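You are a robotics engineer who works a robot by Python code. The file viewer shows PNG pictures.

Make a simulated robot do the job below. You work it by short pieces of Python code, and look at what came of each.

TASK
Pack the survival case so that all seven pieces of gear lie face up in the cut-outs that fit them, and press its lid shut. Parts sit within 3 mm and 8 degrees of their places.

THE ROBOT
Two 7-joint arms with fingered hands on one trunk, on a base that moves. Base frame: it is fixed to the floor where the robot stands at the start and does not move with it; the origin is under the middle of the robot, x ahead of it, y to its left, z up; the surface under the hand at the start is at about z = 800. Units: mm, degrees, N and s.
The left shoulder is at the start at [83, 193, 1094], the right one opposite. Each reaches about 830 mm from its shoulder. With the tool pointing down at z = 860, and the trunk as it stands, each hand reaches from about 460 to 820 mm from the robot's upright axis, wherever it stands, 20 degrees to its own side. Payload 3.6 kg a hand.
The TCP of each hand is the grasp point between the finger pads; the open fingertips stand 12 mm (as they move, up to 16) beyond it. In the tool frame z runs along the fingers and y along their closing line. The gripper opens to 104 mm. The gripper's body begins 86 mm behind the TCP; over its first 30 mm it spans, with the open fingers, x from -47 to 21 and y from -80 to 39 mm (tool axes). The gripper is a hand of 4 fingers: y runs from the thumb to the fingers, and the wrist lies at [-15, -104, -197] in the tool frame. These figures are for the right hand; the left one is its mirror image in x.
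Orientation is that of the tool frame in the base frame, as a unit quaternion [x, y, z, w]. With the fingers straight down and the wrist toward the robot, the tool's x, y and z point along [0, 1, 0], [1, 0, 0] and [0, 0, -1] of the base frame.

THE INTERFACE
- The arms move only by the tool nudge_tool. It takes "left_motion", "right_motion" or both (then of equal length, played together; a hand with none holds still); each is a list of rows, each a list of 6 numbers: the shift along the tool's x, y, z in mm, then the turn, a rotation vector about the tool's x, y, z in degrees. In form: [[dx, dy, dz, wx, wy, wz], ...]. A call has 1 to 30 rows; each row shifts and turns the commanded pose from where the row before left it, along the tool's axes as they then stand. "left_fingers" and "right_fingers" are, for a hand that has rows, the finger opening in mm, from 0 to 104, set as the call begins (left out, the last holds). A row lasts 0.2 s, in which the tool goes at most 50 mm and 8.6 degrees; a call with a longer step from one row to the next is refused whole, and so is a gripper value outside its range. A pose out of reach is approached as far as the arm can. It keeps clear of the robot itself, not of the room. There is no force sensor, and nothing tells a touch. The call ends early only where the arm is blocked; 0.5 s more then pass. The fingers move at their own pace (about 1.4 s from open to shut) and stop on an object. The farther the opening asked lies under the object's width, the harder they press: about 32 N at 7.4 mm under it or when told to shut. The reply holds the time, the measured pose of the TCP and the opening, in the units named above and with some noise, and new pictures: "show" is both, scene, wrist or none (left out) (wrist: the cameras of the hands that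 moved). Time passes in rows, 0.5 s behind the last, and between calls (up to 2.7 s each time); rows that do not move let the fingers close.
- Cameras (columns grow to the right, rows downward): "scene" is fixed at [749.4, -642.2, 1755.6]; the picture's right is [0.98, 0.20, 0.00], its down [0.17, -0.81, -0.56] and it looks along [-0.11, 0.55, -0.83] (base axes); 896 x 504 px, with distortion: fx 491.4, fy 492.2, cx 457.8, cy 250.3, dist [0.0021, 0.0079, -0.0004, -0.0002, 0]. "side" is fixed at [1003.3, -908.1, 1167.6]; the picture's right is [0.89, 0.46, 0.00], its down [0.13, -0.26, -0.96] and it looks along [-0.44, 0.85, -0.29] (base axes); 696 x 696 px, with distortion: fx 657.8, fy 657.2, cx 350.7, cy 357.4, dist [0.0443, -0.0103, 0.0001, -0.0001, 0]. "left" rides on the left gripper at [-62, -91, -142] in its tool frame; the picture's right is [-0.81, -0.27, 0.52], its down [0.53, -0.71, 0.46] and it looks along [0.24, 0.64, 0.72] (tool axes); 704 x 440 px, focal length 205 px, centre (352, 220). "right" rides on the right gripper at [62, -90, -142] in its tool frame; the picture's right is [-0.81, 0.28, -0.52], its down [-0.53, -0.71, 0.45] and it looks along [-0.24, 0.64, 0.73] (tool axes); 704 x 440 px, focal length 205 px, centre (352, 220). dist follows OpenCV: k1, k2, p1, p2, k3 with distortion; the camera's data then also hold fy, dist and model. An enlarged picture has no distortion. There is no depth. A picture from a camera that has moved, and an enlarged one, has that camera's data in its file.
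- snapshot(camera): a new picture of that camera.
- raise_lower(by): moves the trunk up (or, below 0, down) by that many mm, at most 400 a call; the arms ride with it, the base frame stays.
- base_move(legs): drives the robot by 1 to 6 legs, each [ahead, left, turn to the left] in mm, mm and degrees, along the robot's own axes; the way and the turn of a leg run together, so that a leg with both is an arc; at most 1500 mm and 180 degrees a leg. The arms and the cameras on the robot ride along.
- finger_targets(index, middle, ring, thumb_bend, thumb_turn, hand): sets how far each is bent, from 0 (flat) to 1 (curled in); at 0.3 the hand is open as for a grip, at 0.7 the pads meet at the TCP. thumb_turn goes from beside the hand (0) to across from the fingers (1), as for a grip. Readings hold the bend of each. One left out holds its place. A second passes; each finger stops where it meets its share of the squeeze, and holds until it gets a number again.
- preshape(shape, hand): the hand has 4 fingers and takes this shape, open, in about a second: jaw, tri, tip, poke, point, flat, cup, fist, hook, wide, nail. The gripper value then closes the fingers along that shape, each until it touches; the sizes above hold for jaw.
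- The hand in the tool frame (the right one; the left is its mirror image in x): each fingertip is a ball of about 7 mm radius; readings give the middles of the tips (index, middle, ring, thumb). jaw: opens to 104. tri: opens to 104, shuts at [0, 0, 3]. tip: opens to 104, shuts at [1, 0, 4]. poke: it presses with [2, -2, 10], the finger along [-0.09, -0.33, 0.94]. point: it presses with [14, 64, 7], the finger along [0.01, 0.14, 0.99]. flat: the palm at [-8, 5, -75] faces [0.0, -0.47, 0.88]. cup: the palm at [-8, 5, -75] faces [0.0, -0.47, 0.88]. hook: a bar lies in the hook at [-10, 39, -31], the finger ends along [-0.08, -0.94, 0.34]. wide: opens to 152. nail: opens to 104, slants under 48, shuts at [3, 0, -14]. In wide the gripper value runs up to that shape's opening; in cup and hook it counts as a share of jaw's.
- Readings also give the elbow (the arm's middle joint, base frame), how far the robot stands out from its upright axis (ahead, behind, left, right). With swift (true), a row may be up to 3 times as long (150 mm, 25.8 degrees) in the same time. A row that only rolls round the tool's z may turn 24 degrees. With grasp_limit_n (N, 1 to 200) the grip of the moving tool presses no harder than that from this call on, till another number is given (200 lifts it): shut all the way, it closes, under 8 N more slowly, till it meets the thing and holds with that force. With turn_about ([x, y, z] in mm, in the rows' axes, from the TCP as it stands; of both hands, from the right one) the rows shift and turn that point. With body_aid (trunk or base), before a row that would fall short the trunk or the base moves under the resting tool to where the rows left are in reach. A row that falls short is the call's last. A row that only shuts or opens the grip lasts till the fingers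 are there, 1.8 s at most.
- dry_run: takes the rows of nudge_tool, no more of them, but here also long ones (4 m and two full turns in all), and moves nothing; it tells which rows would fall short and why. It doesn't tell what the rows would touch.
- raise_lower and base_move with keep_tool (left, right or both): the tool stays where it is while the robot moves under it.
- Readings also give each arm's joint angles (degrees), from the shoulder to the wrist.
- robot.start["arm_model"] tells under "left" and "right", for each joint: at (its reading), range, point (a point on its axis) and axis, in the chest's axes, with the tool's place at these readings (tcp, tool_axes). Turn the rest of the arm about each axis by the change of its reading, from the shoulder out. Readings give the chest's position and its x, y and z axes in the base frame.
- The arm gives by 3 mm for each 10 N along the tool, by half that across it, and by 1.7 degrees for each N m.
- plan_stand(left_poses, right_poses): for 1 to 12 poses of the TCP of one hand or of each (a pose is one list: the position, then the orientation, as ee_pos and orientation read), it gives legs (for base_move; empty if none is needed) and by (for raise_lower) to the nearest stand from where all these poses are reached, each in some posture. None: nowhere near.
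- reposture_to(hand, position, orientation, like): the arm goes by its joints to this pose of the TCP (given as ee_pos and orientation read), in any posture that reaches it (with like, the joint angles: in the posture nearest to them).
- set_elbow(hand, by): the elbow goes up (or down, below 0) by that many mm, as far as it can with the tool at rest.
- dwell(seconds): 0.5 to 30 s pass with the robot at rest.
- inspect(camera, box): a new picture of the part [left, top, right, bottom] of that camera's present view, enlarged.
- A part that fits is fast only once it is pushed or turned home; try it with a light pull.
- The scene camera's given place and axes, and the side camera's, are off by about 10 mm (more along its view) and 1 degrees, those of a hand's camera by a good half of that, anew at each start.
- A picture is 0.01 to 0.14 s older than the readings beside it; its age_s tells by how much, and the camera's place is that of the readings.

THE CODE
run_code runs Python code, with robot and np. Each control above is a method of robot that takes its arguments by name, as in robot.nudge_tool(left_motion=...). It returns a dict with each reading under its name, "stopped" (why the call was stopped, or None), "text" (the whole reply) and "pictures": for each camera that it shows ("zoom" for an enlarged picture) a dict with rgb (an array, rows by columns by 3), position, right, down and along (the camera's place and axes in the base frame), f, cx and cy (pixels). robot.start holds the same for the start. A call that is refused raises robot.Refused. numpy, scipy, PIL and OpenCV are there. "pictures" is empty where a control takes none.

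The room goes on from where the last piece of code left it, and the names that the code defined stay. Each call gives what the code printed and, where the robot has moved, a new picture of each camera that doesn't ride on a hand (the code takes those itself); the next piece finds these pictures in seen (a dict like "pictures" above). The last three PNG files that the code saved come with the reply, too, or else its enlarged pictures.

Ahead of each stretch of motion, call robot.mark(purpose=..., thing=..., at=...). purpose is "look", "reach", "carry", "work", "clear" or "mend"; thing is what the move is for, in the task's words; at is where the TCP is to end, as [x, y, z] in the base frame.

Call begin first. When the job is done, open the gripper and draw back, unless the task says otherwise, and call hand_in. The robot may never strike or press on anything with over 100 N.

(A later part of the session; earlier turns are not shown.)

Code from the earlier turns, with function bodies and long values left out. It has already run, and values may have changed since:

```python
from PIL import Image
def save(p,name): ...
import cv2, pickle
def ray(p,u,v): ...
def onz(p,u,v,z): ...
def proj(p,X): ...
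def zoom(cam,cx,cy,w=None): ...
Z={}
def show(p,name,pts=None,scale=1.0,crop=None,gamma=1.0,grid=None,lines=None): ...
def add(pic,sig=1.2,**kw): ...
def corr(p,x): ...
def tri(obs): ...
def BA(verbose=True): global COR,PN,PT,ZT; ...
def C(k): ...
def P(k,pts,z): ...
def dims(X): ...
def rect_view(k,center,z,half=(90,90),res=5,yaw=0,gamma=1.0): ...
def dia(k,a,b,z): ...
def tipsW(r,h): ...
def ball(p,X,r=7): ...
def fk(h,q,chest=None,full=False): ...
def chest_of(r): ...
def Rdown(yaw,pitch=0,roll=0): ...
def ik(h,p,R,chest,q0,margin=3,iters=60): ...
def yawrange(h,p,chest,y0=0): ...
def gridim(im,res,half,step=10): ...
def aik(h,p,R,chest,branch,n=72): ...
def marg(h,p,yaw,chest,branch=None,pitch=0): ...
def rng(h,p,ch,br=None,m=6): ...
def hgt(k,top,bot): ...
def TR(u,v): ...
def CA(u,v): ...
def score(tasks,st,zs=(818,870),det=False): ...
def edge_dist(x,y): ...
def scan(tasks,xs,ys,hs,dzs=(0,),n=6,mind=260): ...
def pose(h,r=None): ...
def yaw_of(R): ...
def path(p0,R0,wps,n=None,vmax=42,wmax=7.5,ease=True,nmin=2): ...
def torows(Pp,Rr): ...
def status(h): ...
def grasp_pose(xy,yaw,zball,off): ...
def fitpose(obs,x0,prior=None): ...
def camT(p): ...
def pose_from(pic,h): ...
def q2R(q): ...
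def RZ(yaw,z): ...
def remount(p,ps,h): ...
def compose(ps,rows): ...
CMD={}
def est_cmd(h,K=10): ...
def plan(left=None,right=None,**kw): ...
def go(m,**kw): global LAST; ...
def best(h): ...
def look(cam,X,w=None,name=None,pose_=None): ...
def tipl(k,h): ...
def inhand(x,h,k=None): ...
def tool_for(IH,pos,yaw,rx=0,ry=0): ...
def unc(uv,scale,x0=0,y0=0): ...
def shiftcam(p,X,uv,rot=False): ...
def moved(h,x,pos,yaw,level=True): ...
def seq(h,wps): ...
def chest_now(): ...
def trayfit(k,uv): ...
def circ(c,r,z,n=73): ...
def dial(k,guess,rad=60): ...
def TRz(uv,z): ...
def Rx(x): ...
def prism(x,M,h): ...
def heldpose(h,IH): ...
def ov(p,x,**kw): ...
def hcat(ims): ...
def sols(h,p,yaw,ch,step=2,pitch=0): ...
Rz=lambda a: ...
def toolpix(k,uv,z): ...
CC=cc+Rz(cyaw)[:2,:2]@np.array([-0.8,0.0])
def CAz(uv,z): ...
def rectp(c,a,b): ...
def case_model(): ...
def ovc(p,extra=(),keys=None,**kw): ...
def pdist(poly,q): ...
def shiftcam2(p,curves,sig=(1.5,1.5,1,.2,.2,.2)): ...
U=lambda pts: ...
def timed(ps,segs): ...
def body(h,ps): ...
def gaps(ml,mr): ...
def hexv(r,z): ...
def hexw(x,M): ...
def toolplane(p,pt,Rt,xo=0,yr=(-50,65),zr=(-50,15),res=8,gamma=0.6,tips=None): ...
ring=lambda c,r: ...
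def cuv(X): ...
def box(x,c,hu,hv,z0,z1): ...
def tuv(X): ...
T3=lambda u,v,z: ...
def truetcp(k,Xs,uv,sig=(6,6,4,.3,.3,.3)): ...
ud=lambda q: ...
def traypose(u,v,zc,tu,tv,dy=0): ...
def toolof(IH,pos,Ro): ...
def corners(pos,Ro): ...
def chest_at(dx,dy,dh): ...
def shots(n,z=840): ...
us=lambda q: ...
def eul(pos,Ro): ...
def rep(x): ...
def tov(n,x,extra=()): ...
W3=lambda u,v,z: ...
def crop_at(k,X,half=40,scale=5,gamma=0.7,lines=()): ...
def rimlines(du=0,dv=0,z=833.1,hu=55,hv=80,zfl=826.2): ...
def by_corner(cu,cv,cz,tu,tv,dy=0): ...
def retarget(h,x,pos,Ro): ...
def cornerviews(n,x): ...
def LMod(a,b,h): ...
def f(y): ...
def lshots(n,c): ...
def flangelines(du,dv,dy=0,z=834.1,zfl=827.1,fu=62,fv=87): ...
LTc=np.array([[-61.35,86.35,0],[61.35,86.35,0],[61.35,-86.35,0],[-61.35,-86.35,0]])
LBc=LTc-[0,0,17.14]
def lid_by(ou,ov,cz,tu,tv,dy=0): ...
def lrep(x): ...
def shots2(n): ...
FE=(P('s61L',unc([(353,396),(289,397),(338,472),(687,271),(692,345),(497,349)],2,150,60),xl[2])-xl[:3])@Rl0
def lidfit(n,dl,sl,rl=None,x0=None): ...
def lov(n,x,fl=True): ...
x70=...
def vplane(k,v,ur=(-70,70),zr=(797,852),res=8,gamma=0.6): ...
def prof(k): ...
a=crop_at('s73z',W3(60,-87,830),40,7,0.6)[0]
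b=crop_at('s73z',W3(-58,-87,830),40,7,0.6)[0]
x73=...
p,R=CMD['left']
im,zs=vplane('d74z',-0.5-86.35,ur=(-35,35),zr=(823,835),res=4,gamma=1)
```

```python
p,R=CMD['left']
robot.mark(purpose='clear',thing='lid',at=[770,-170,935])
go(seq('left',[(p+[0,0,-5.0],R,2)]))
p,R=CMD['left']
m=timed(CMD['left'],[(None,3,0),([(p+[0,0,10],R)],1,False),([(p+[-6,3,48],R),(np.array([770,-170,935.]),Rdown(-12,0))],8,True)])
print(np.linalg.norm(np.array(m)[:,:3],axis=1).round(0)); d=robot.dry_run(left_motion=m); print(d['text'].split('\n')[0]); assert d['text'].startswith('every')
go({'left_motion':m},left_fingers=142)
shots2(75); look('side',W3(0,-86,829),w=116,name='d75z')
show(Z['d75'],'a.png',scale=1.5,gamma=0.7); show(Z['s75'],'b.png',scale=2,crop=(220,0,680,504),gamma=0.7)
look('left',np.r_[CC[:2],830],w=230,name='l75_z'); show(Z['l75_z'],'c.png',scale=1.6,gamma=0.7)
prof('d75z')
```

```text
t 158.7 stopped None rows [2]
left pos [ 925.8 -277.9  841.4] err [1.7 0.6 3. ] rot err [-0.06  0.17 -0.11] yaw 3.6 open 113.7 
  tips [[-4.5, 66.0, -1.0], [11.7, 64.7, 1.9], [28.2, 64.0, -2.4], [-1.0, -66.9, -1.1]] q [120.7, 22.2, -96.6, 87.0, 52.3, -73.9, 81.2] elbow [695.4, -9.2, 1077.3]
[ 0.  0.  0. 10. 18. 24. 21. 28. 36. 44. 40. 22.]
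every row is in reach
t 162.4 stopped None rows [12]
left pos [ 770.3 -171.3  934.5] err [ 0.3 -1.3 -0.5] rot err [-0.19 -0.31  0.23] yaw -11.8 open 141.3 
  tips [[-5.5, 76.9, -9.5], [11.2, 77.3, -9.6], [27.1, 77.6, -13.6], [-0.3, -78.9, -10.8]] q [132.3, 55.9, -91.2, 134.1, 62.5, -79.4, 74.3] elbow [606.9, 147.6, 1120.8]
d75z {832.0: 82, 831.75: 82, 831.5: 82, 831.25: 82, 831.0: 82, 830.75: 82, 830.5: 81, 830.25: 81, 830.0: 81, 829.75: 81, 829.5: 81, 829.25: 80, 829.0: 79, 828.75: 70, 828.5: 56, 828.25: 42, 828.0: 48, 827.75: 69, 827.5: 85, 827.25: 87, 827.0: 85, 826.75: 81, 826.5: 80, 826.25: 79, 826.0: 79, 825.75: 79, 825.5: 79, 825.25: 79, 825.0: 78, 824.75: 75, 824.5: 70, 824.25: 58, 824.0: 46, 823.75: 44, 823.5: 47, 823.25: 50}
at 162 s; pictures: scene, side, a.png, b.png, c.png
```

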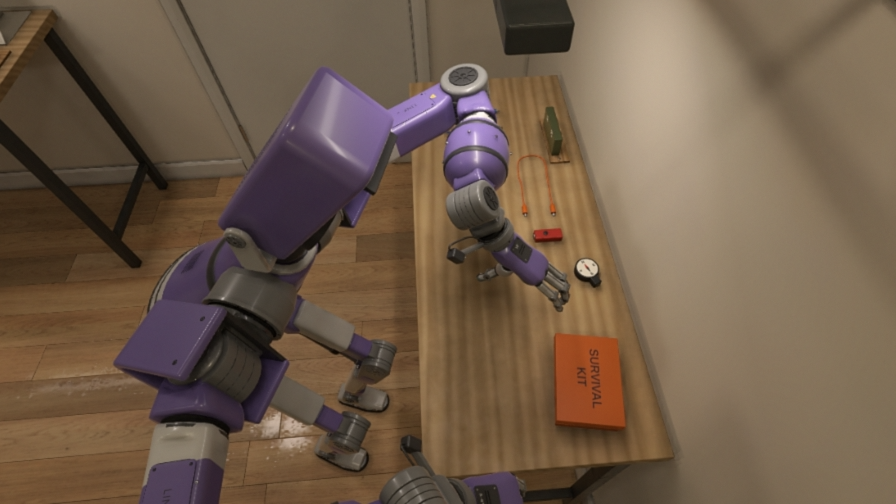

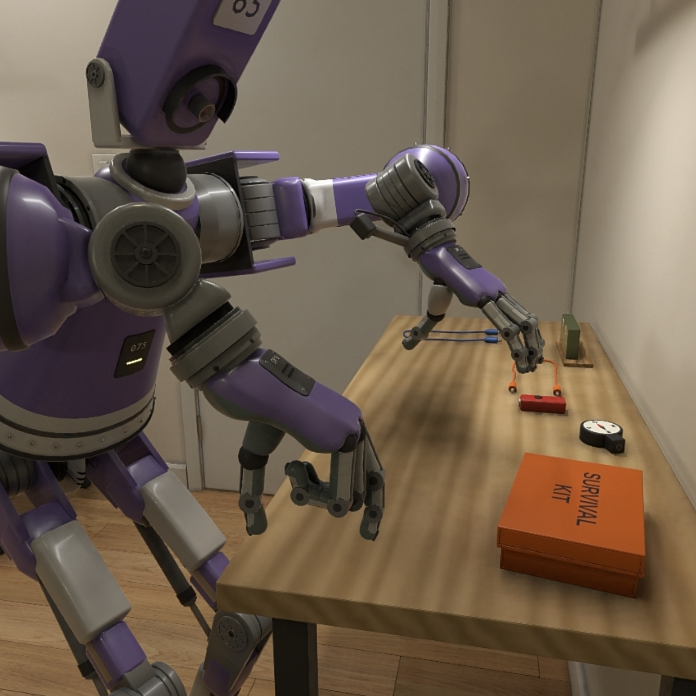

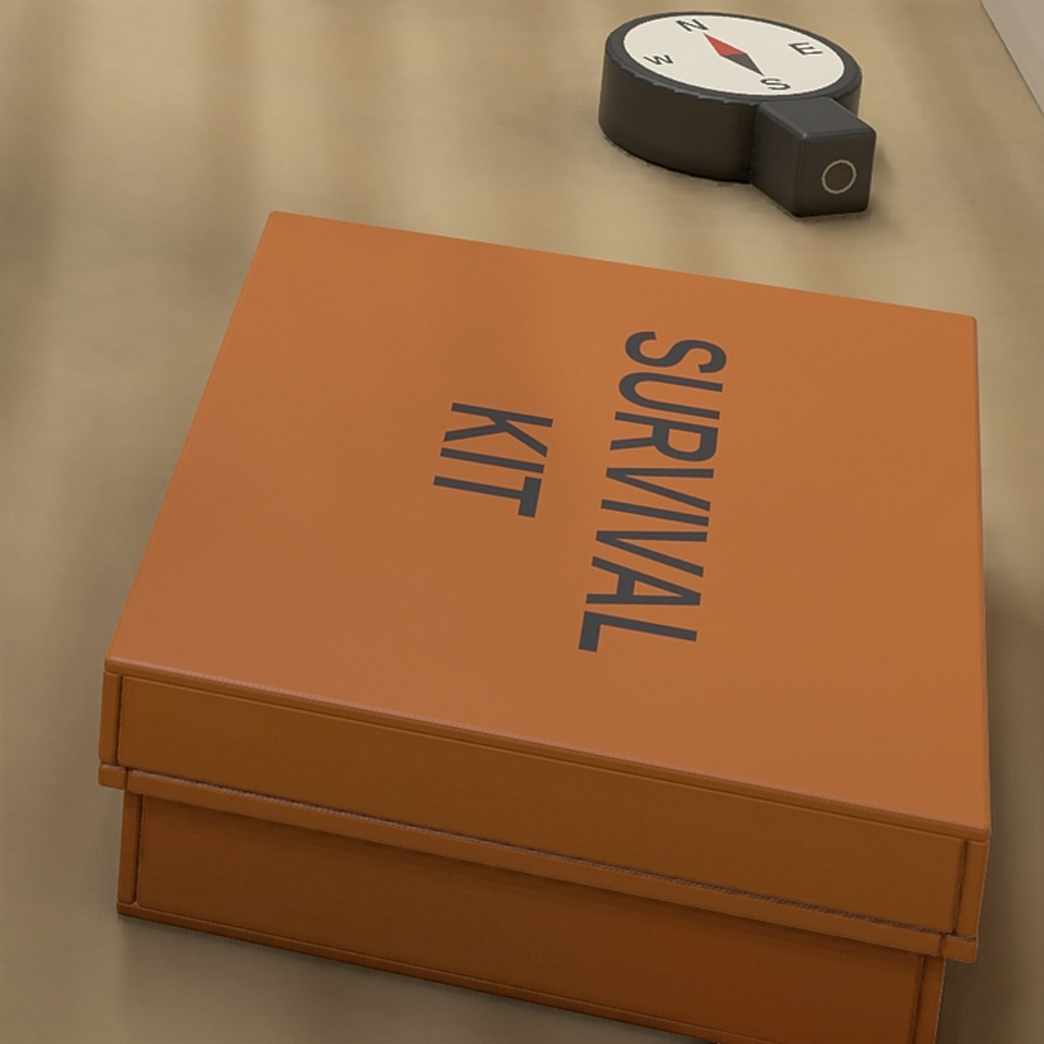

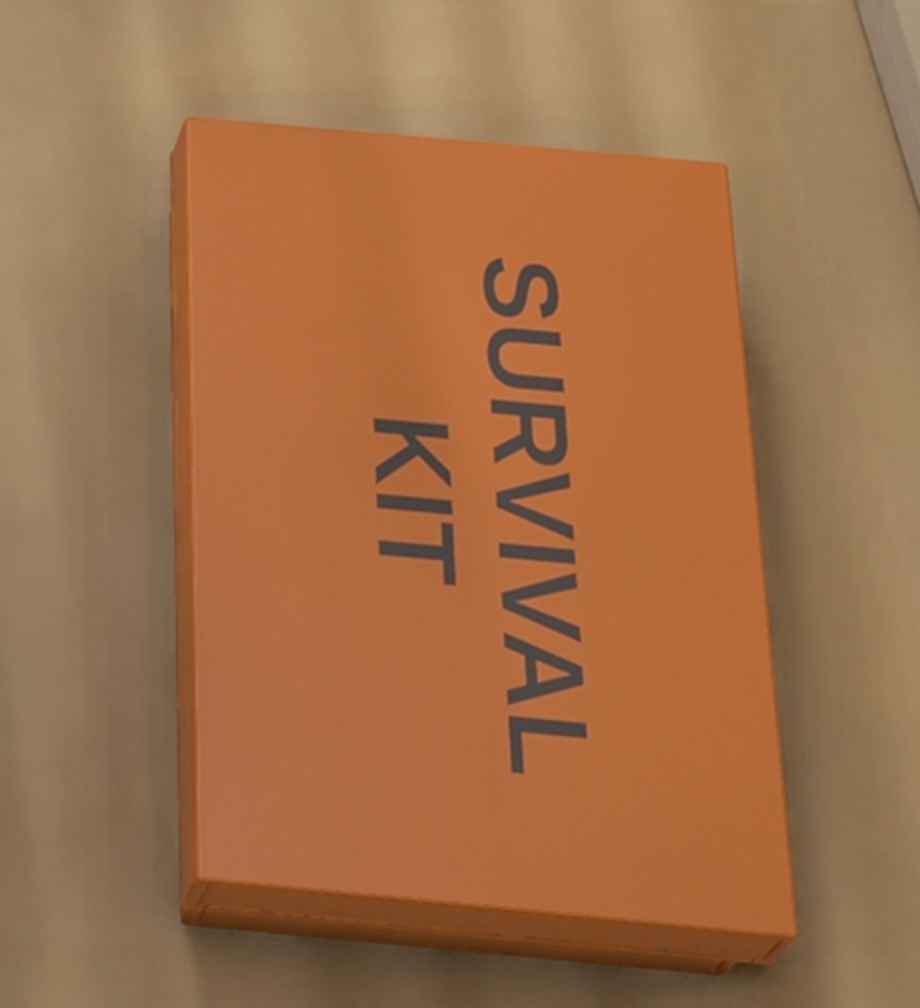

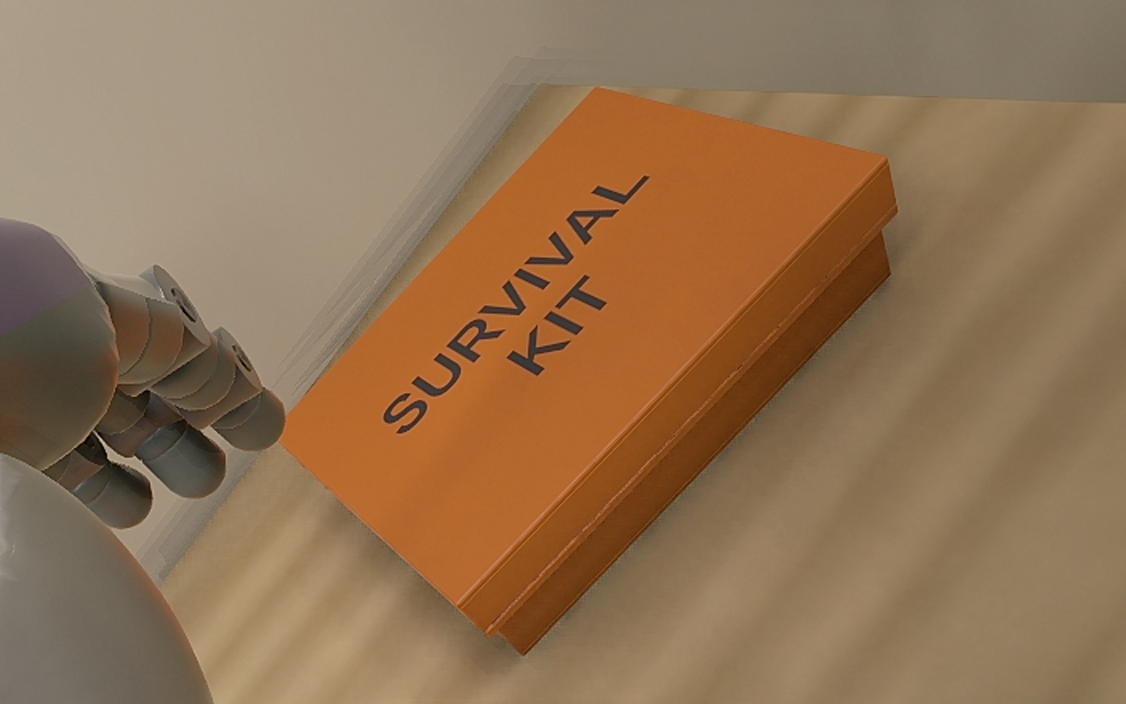

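```python
x75=lidfit(75,[(LTc[0],(271,210)),(LTc[1],(976,317)),(LTc[2],(991,830)),(LTc[3],(105,657))],[(LTc[0],(187,117)),(LTc[1],(727,164)),(LTc[2],(797,937)),(LTc[3],(198,879))],x0=x73)
a=robot.start['pictures']['scene']['rgb']; b=robot.snapshot(camera='scene')['pictures']['scene']['rgb']
c=robot.start['pictures']['side']['rgb']; d=robot.snapshot(camera='side')['pictures']['side']['rgb']
f=lambda im,x0,y0,x1,y1,s:cv2.resize(im[y0:y1,x0:x1],None,fx=s,fy=s,interpolation=cv2.INTER_CUBIC)
Image.fromarray(np.hstack([f(a,400,60,690,490,2),f(b,400,60,690,490,2)])).save('a.png')
Image.fromarray(np.hstack([f(c,360,290,680,620,2),f(d,360,290,680,620,2)])).save('b.png')
```

```text
fit [ 922.69 -275.06  845.84   -0.12    0.13    5.47] sd [0.1  0.26 0.2  0.09 0.13 0.07] maxres 0.86
tilt [-0.12  0.13] dyaw 0.53 top z 845.84
[[  0.31  -0.77 828.65]
 [  0.3    0.37 828.37]
 [  1.9    0.37 828.75]
 [  1.9   -0.76 829.02]]
at 162 s; pictures: a.png, b.png
```

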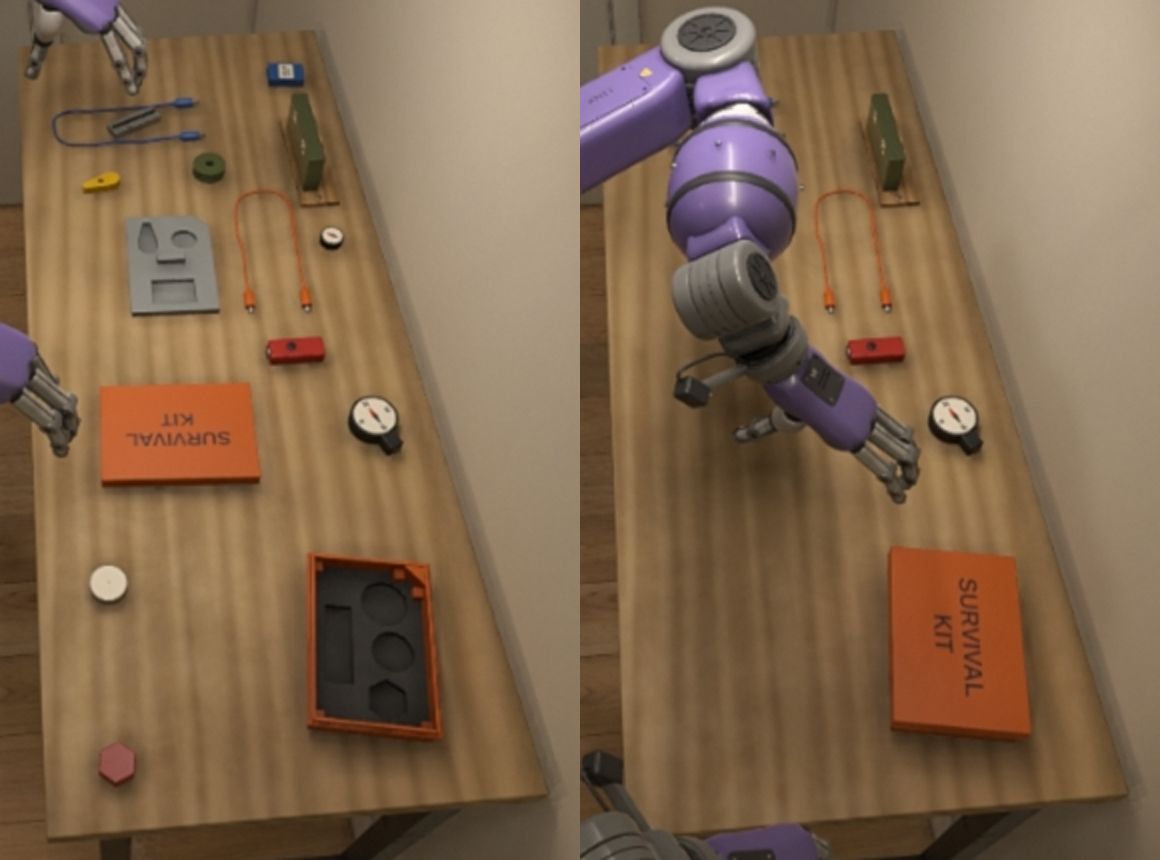

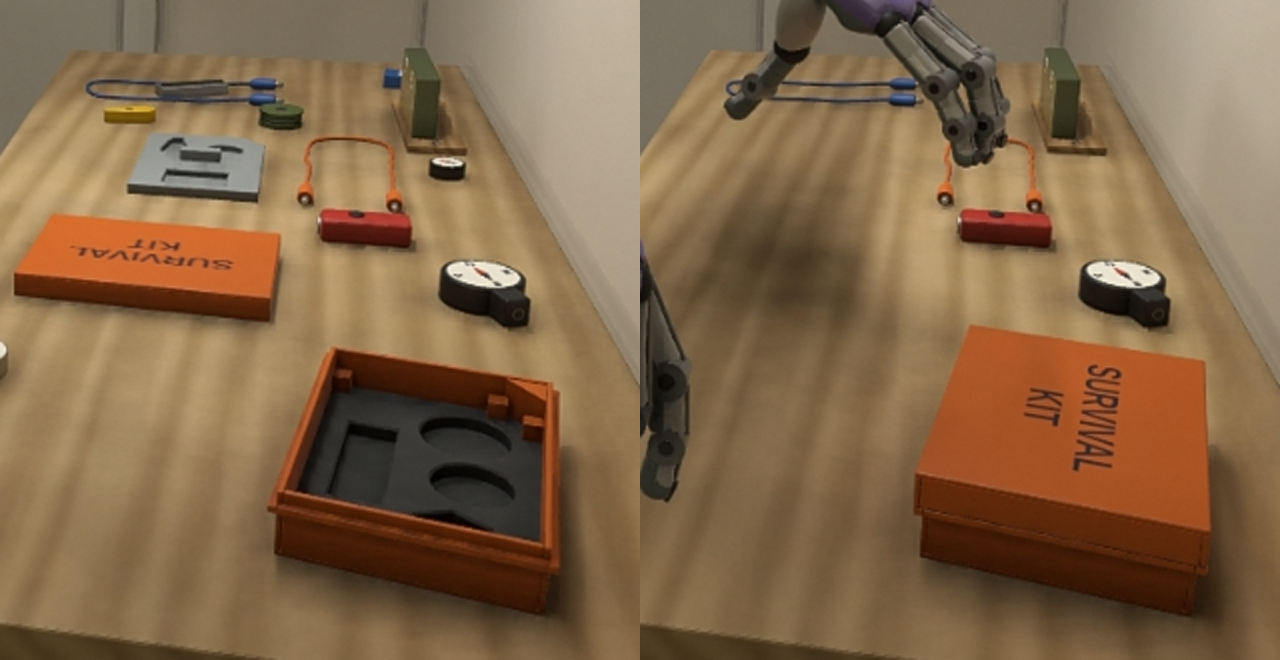

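Request:
hand_in()

```text
Handed in.
```

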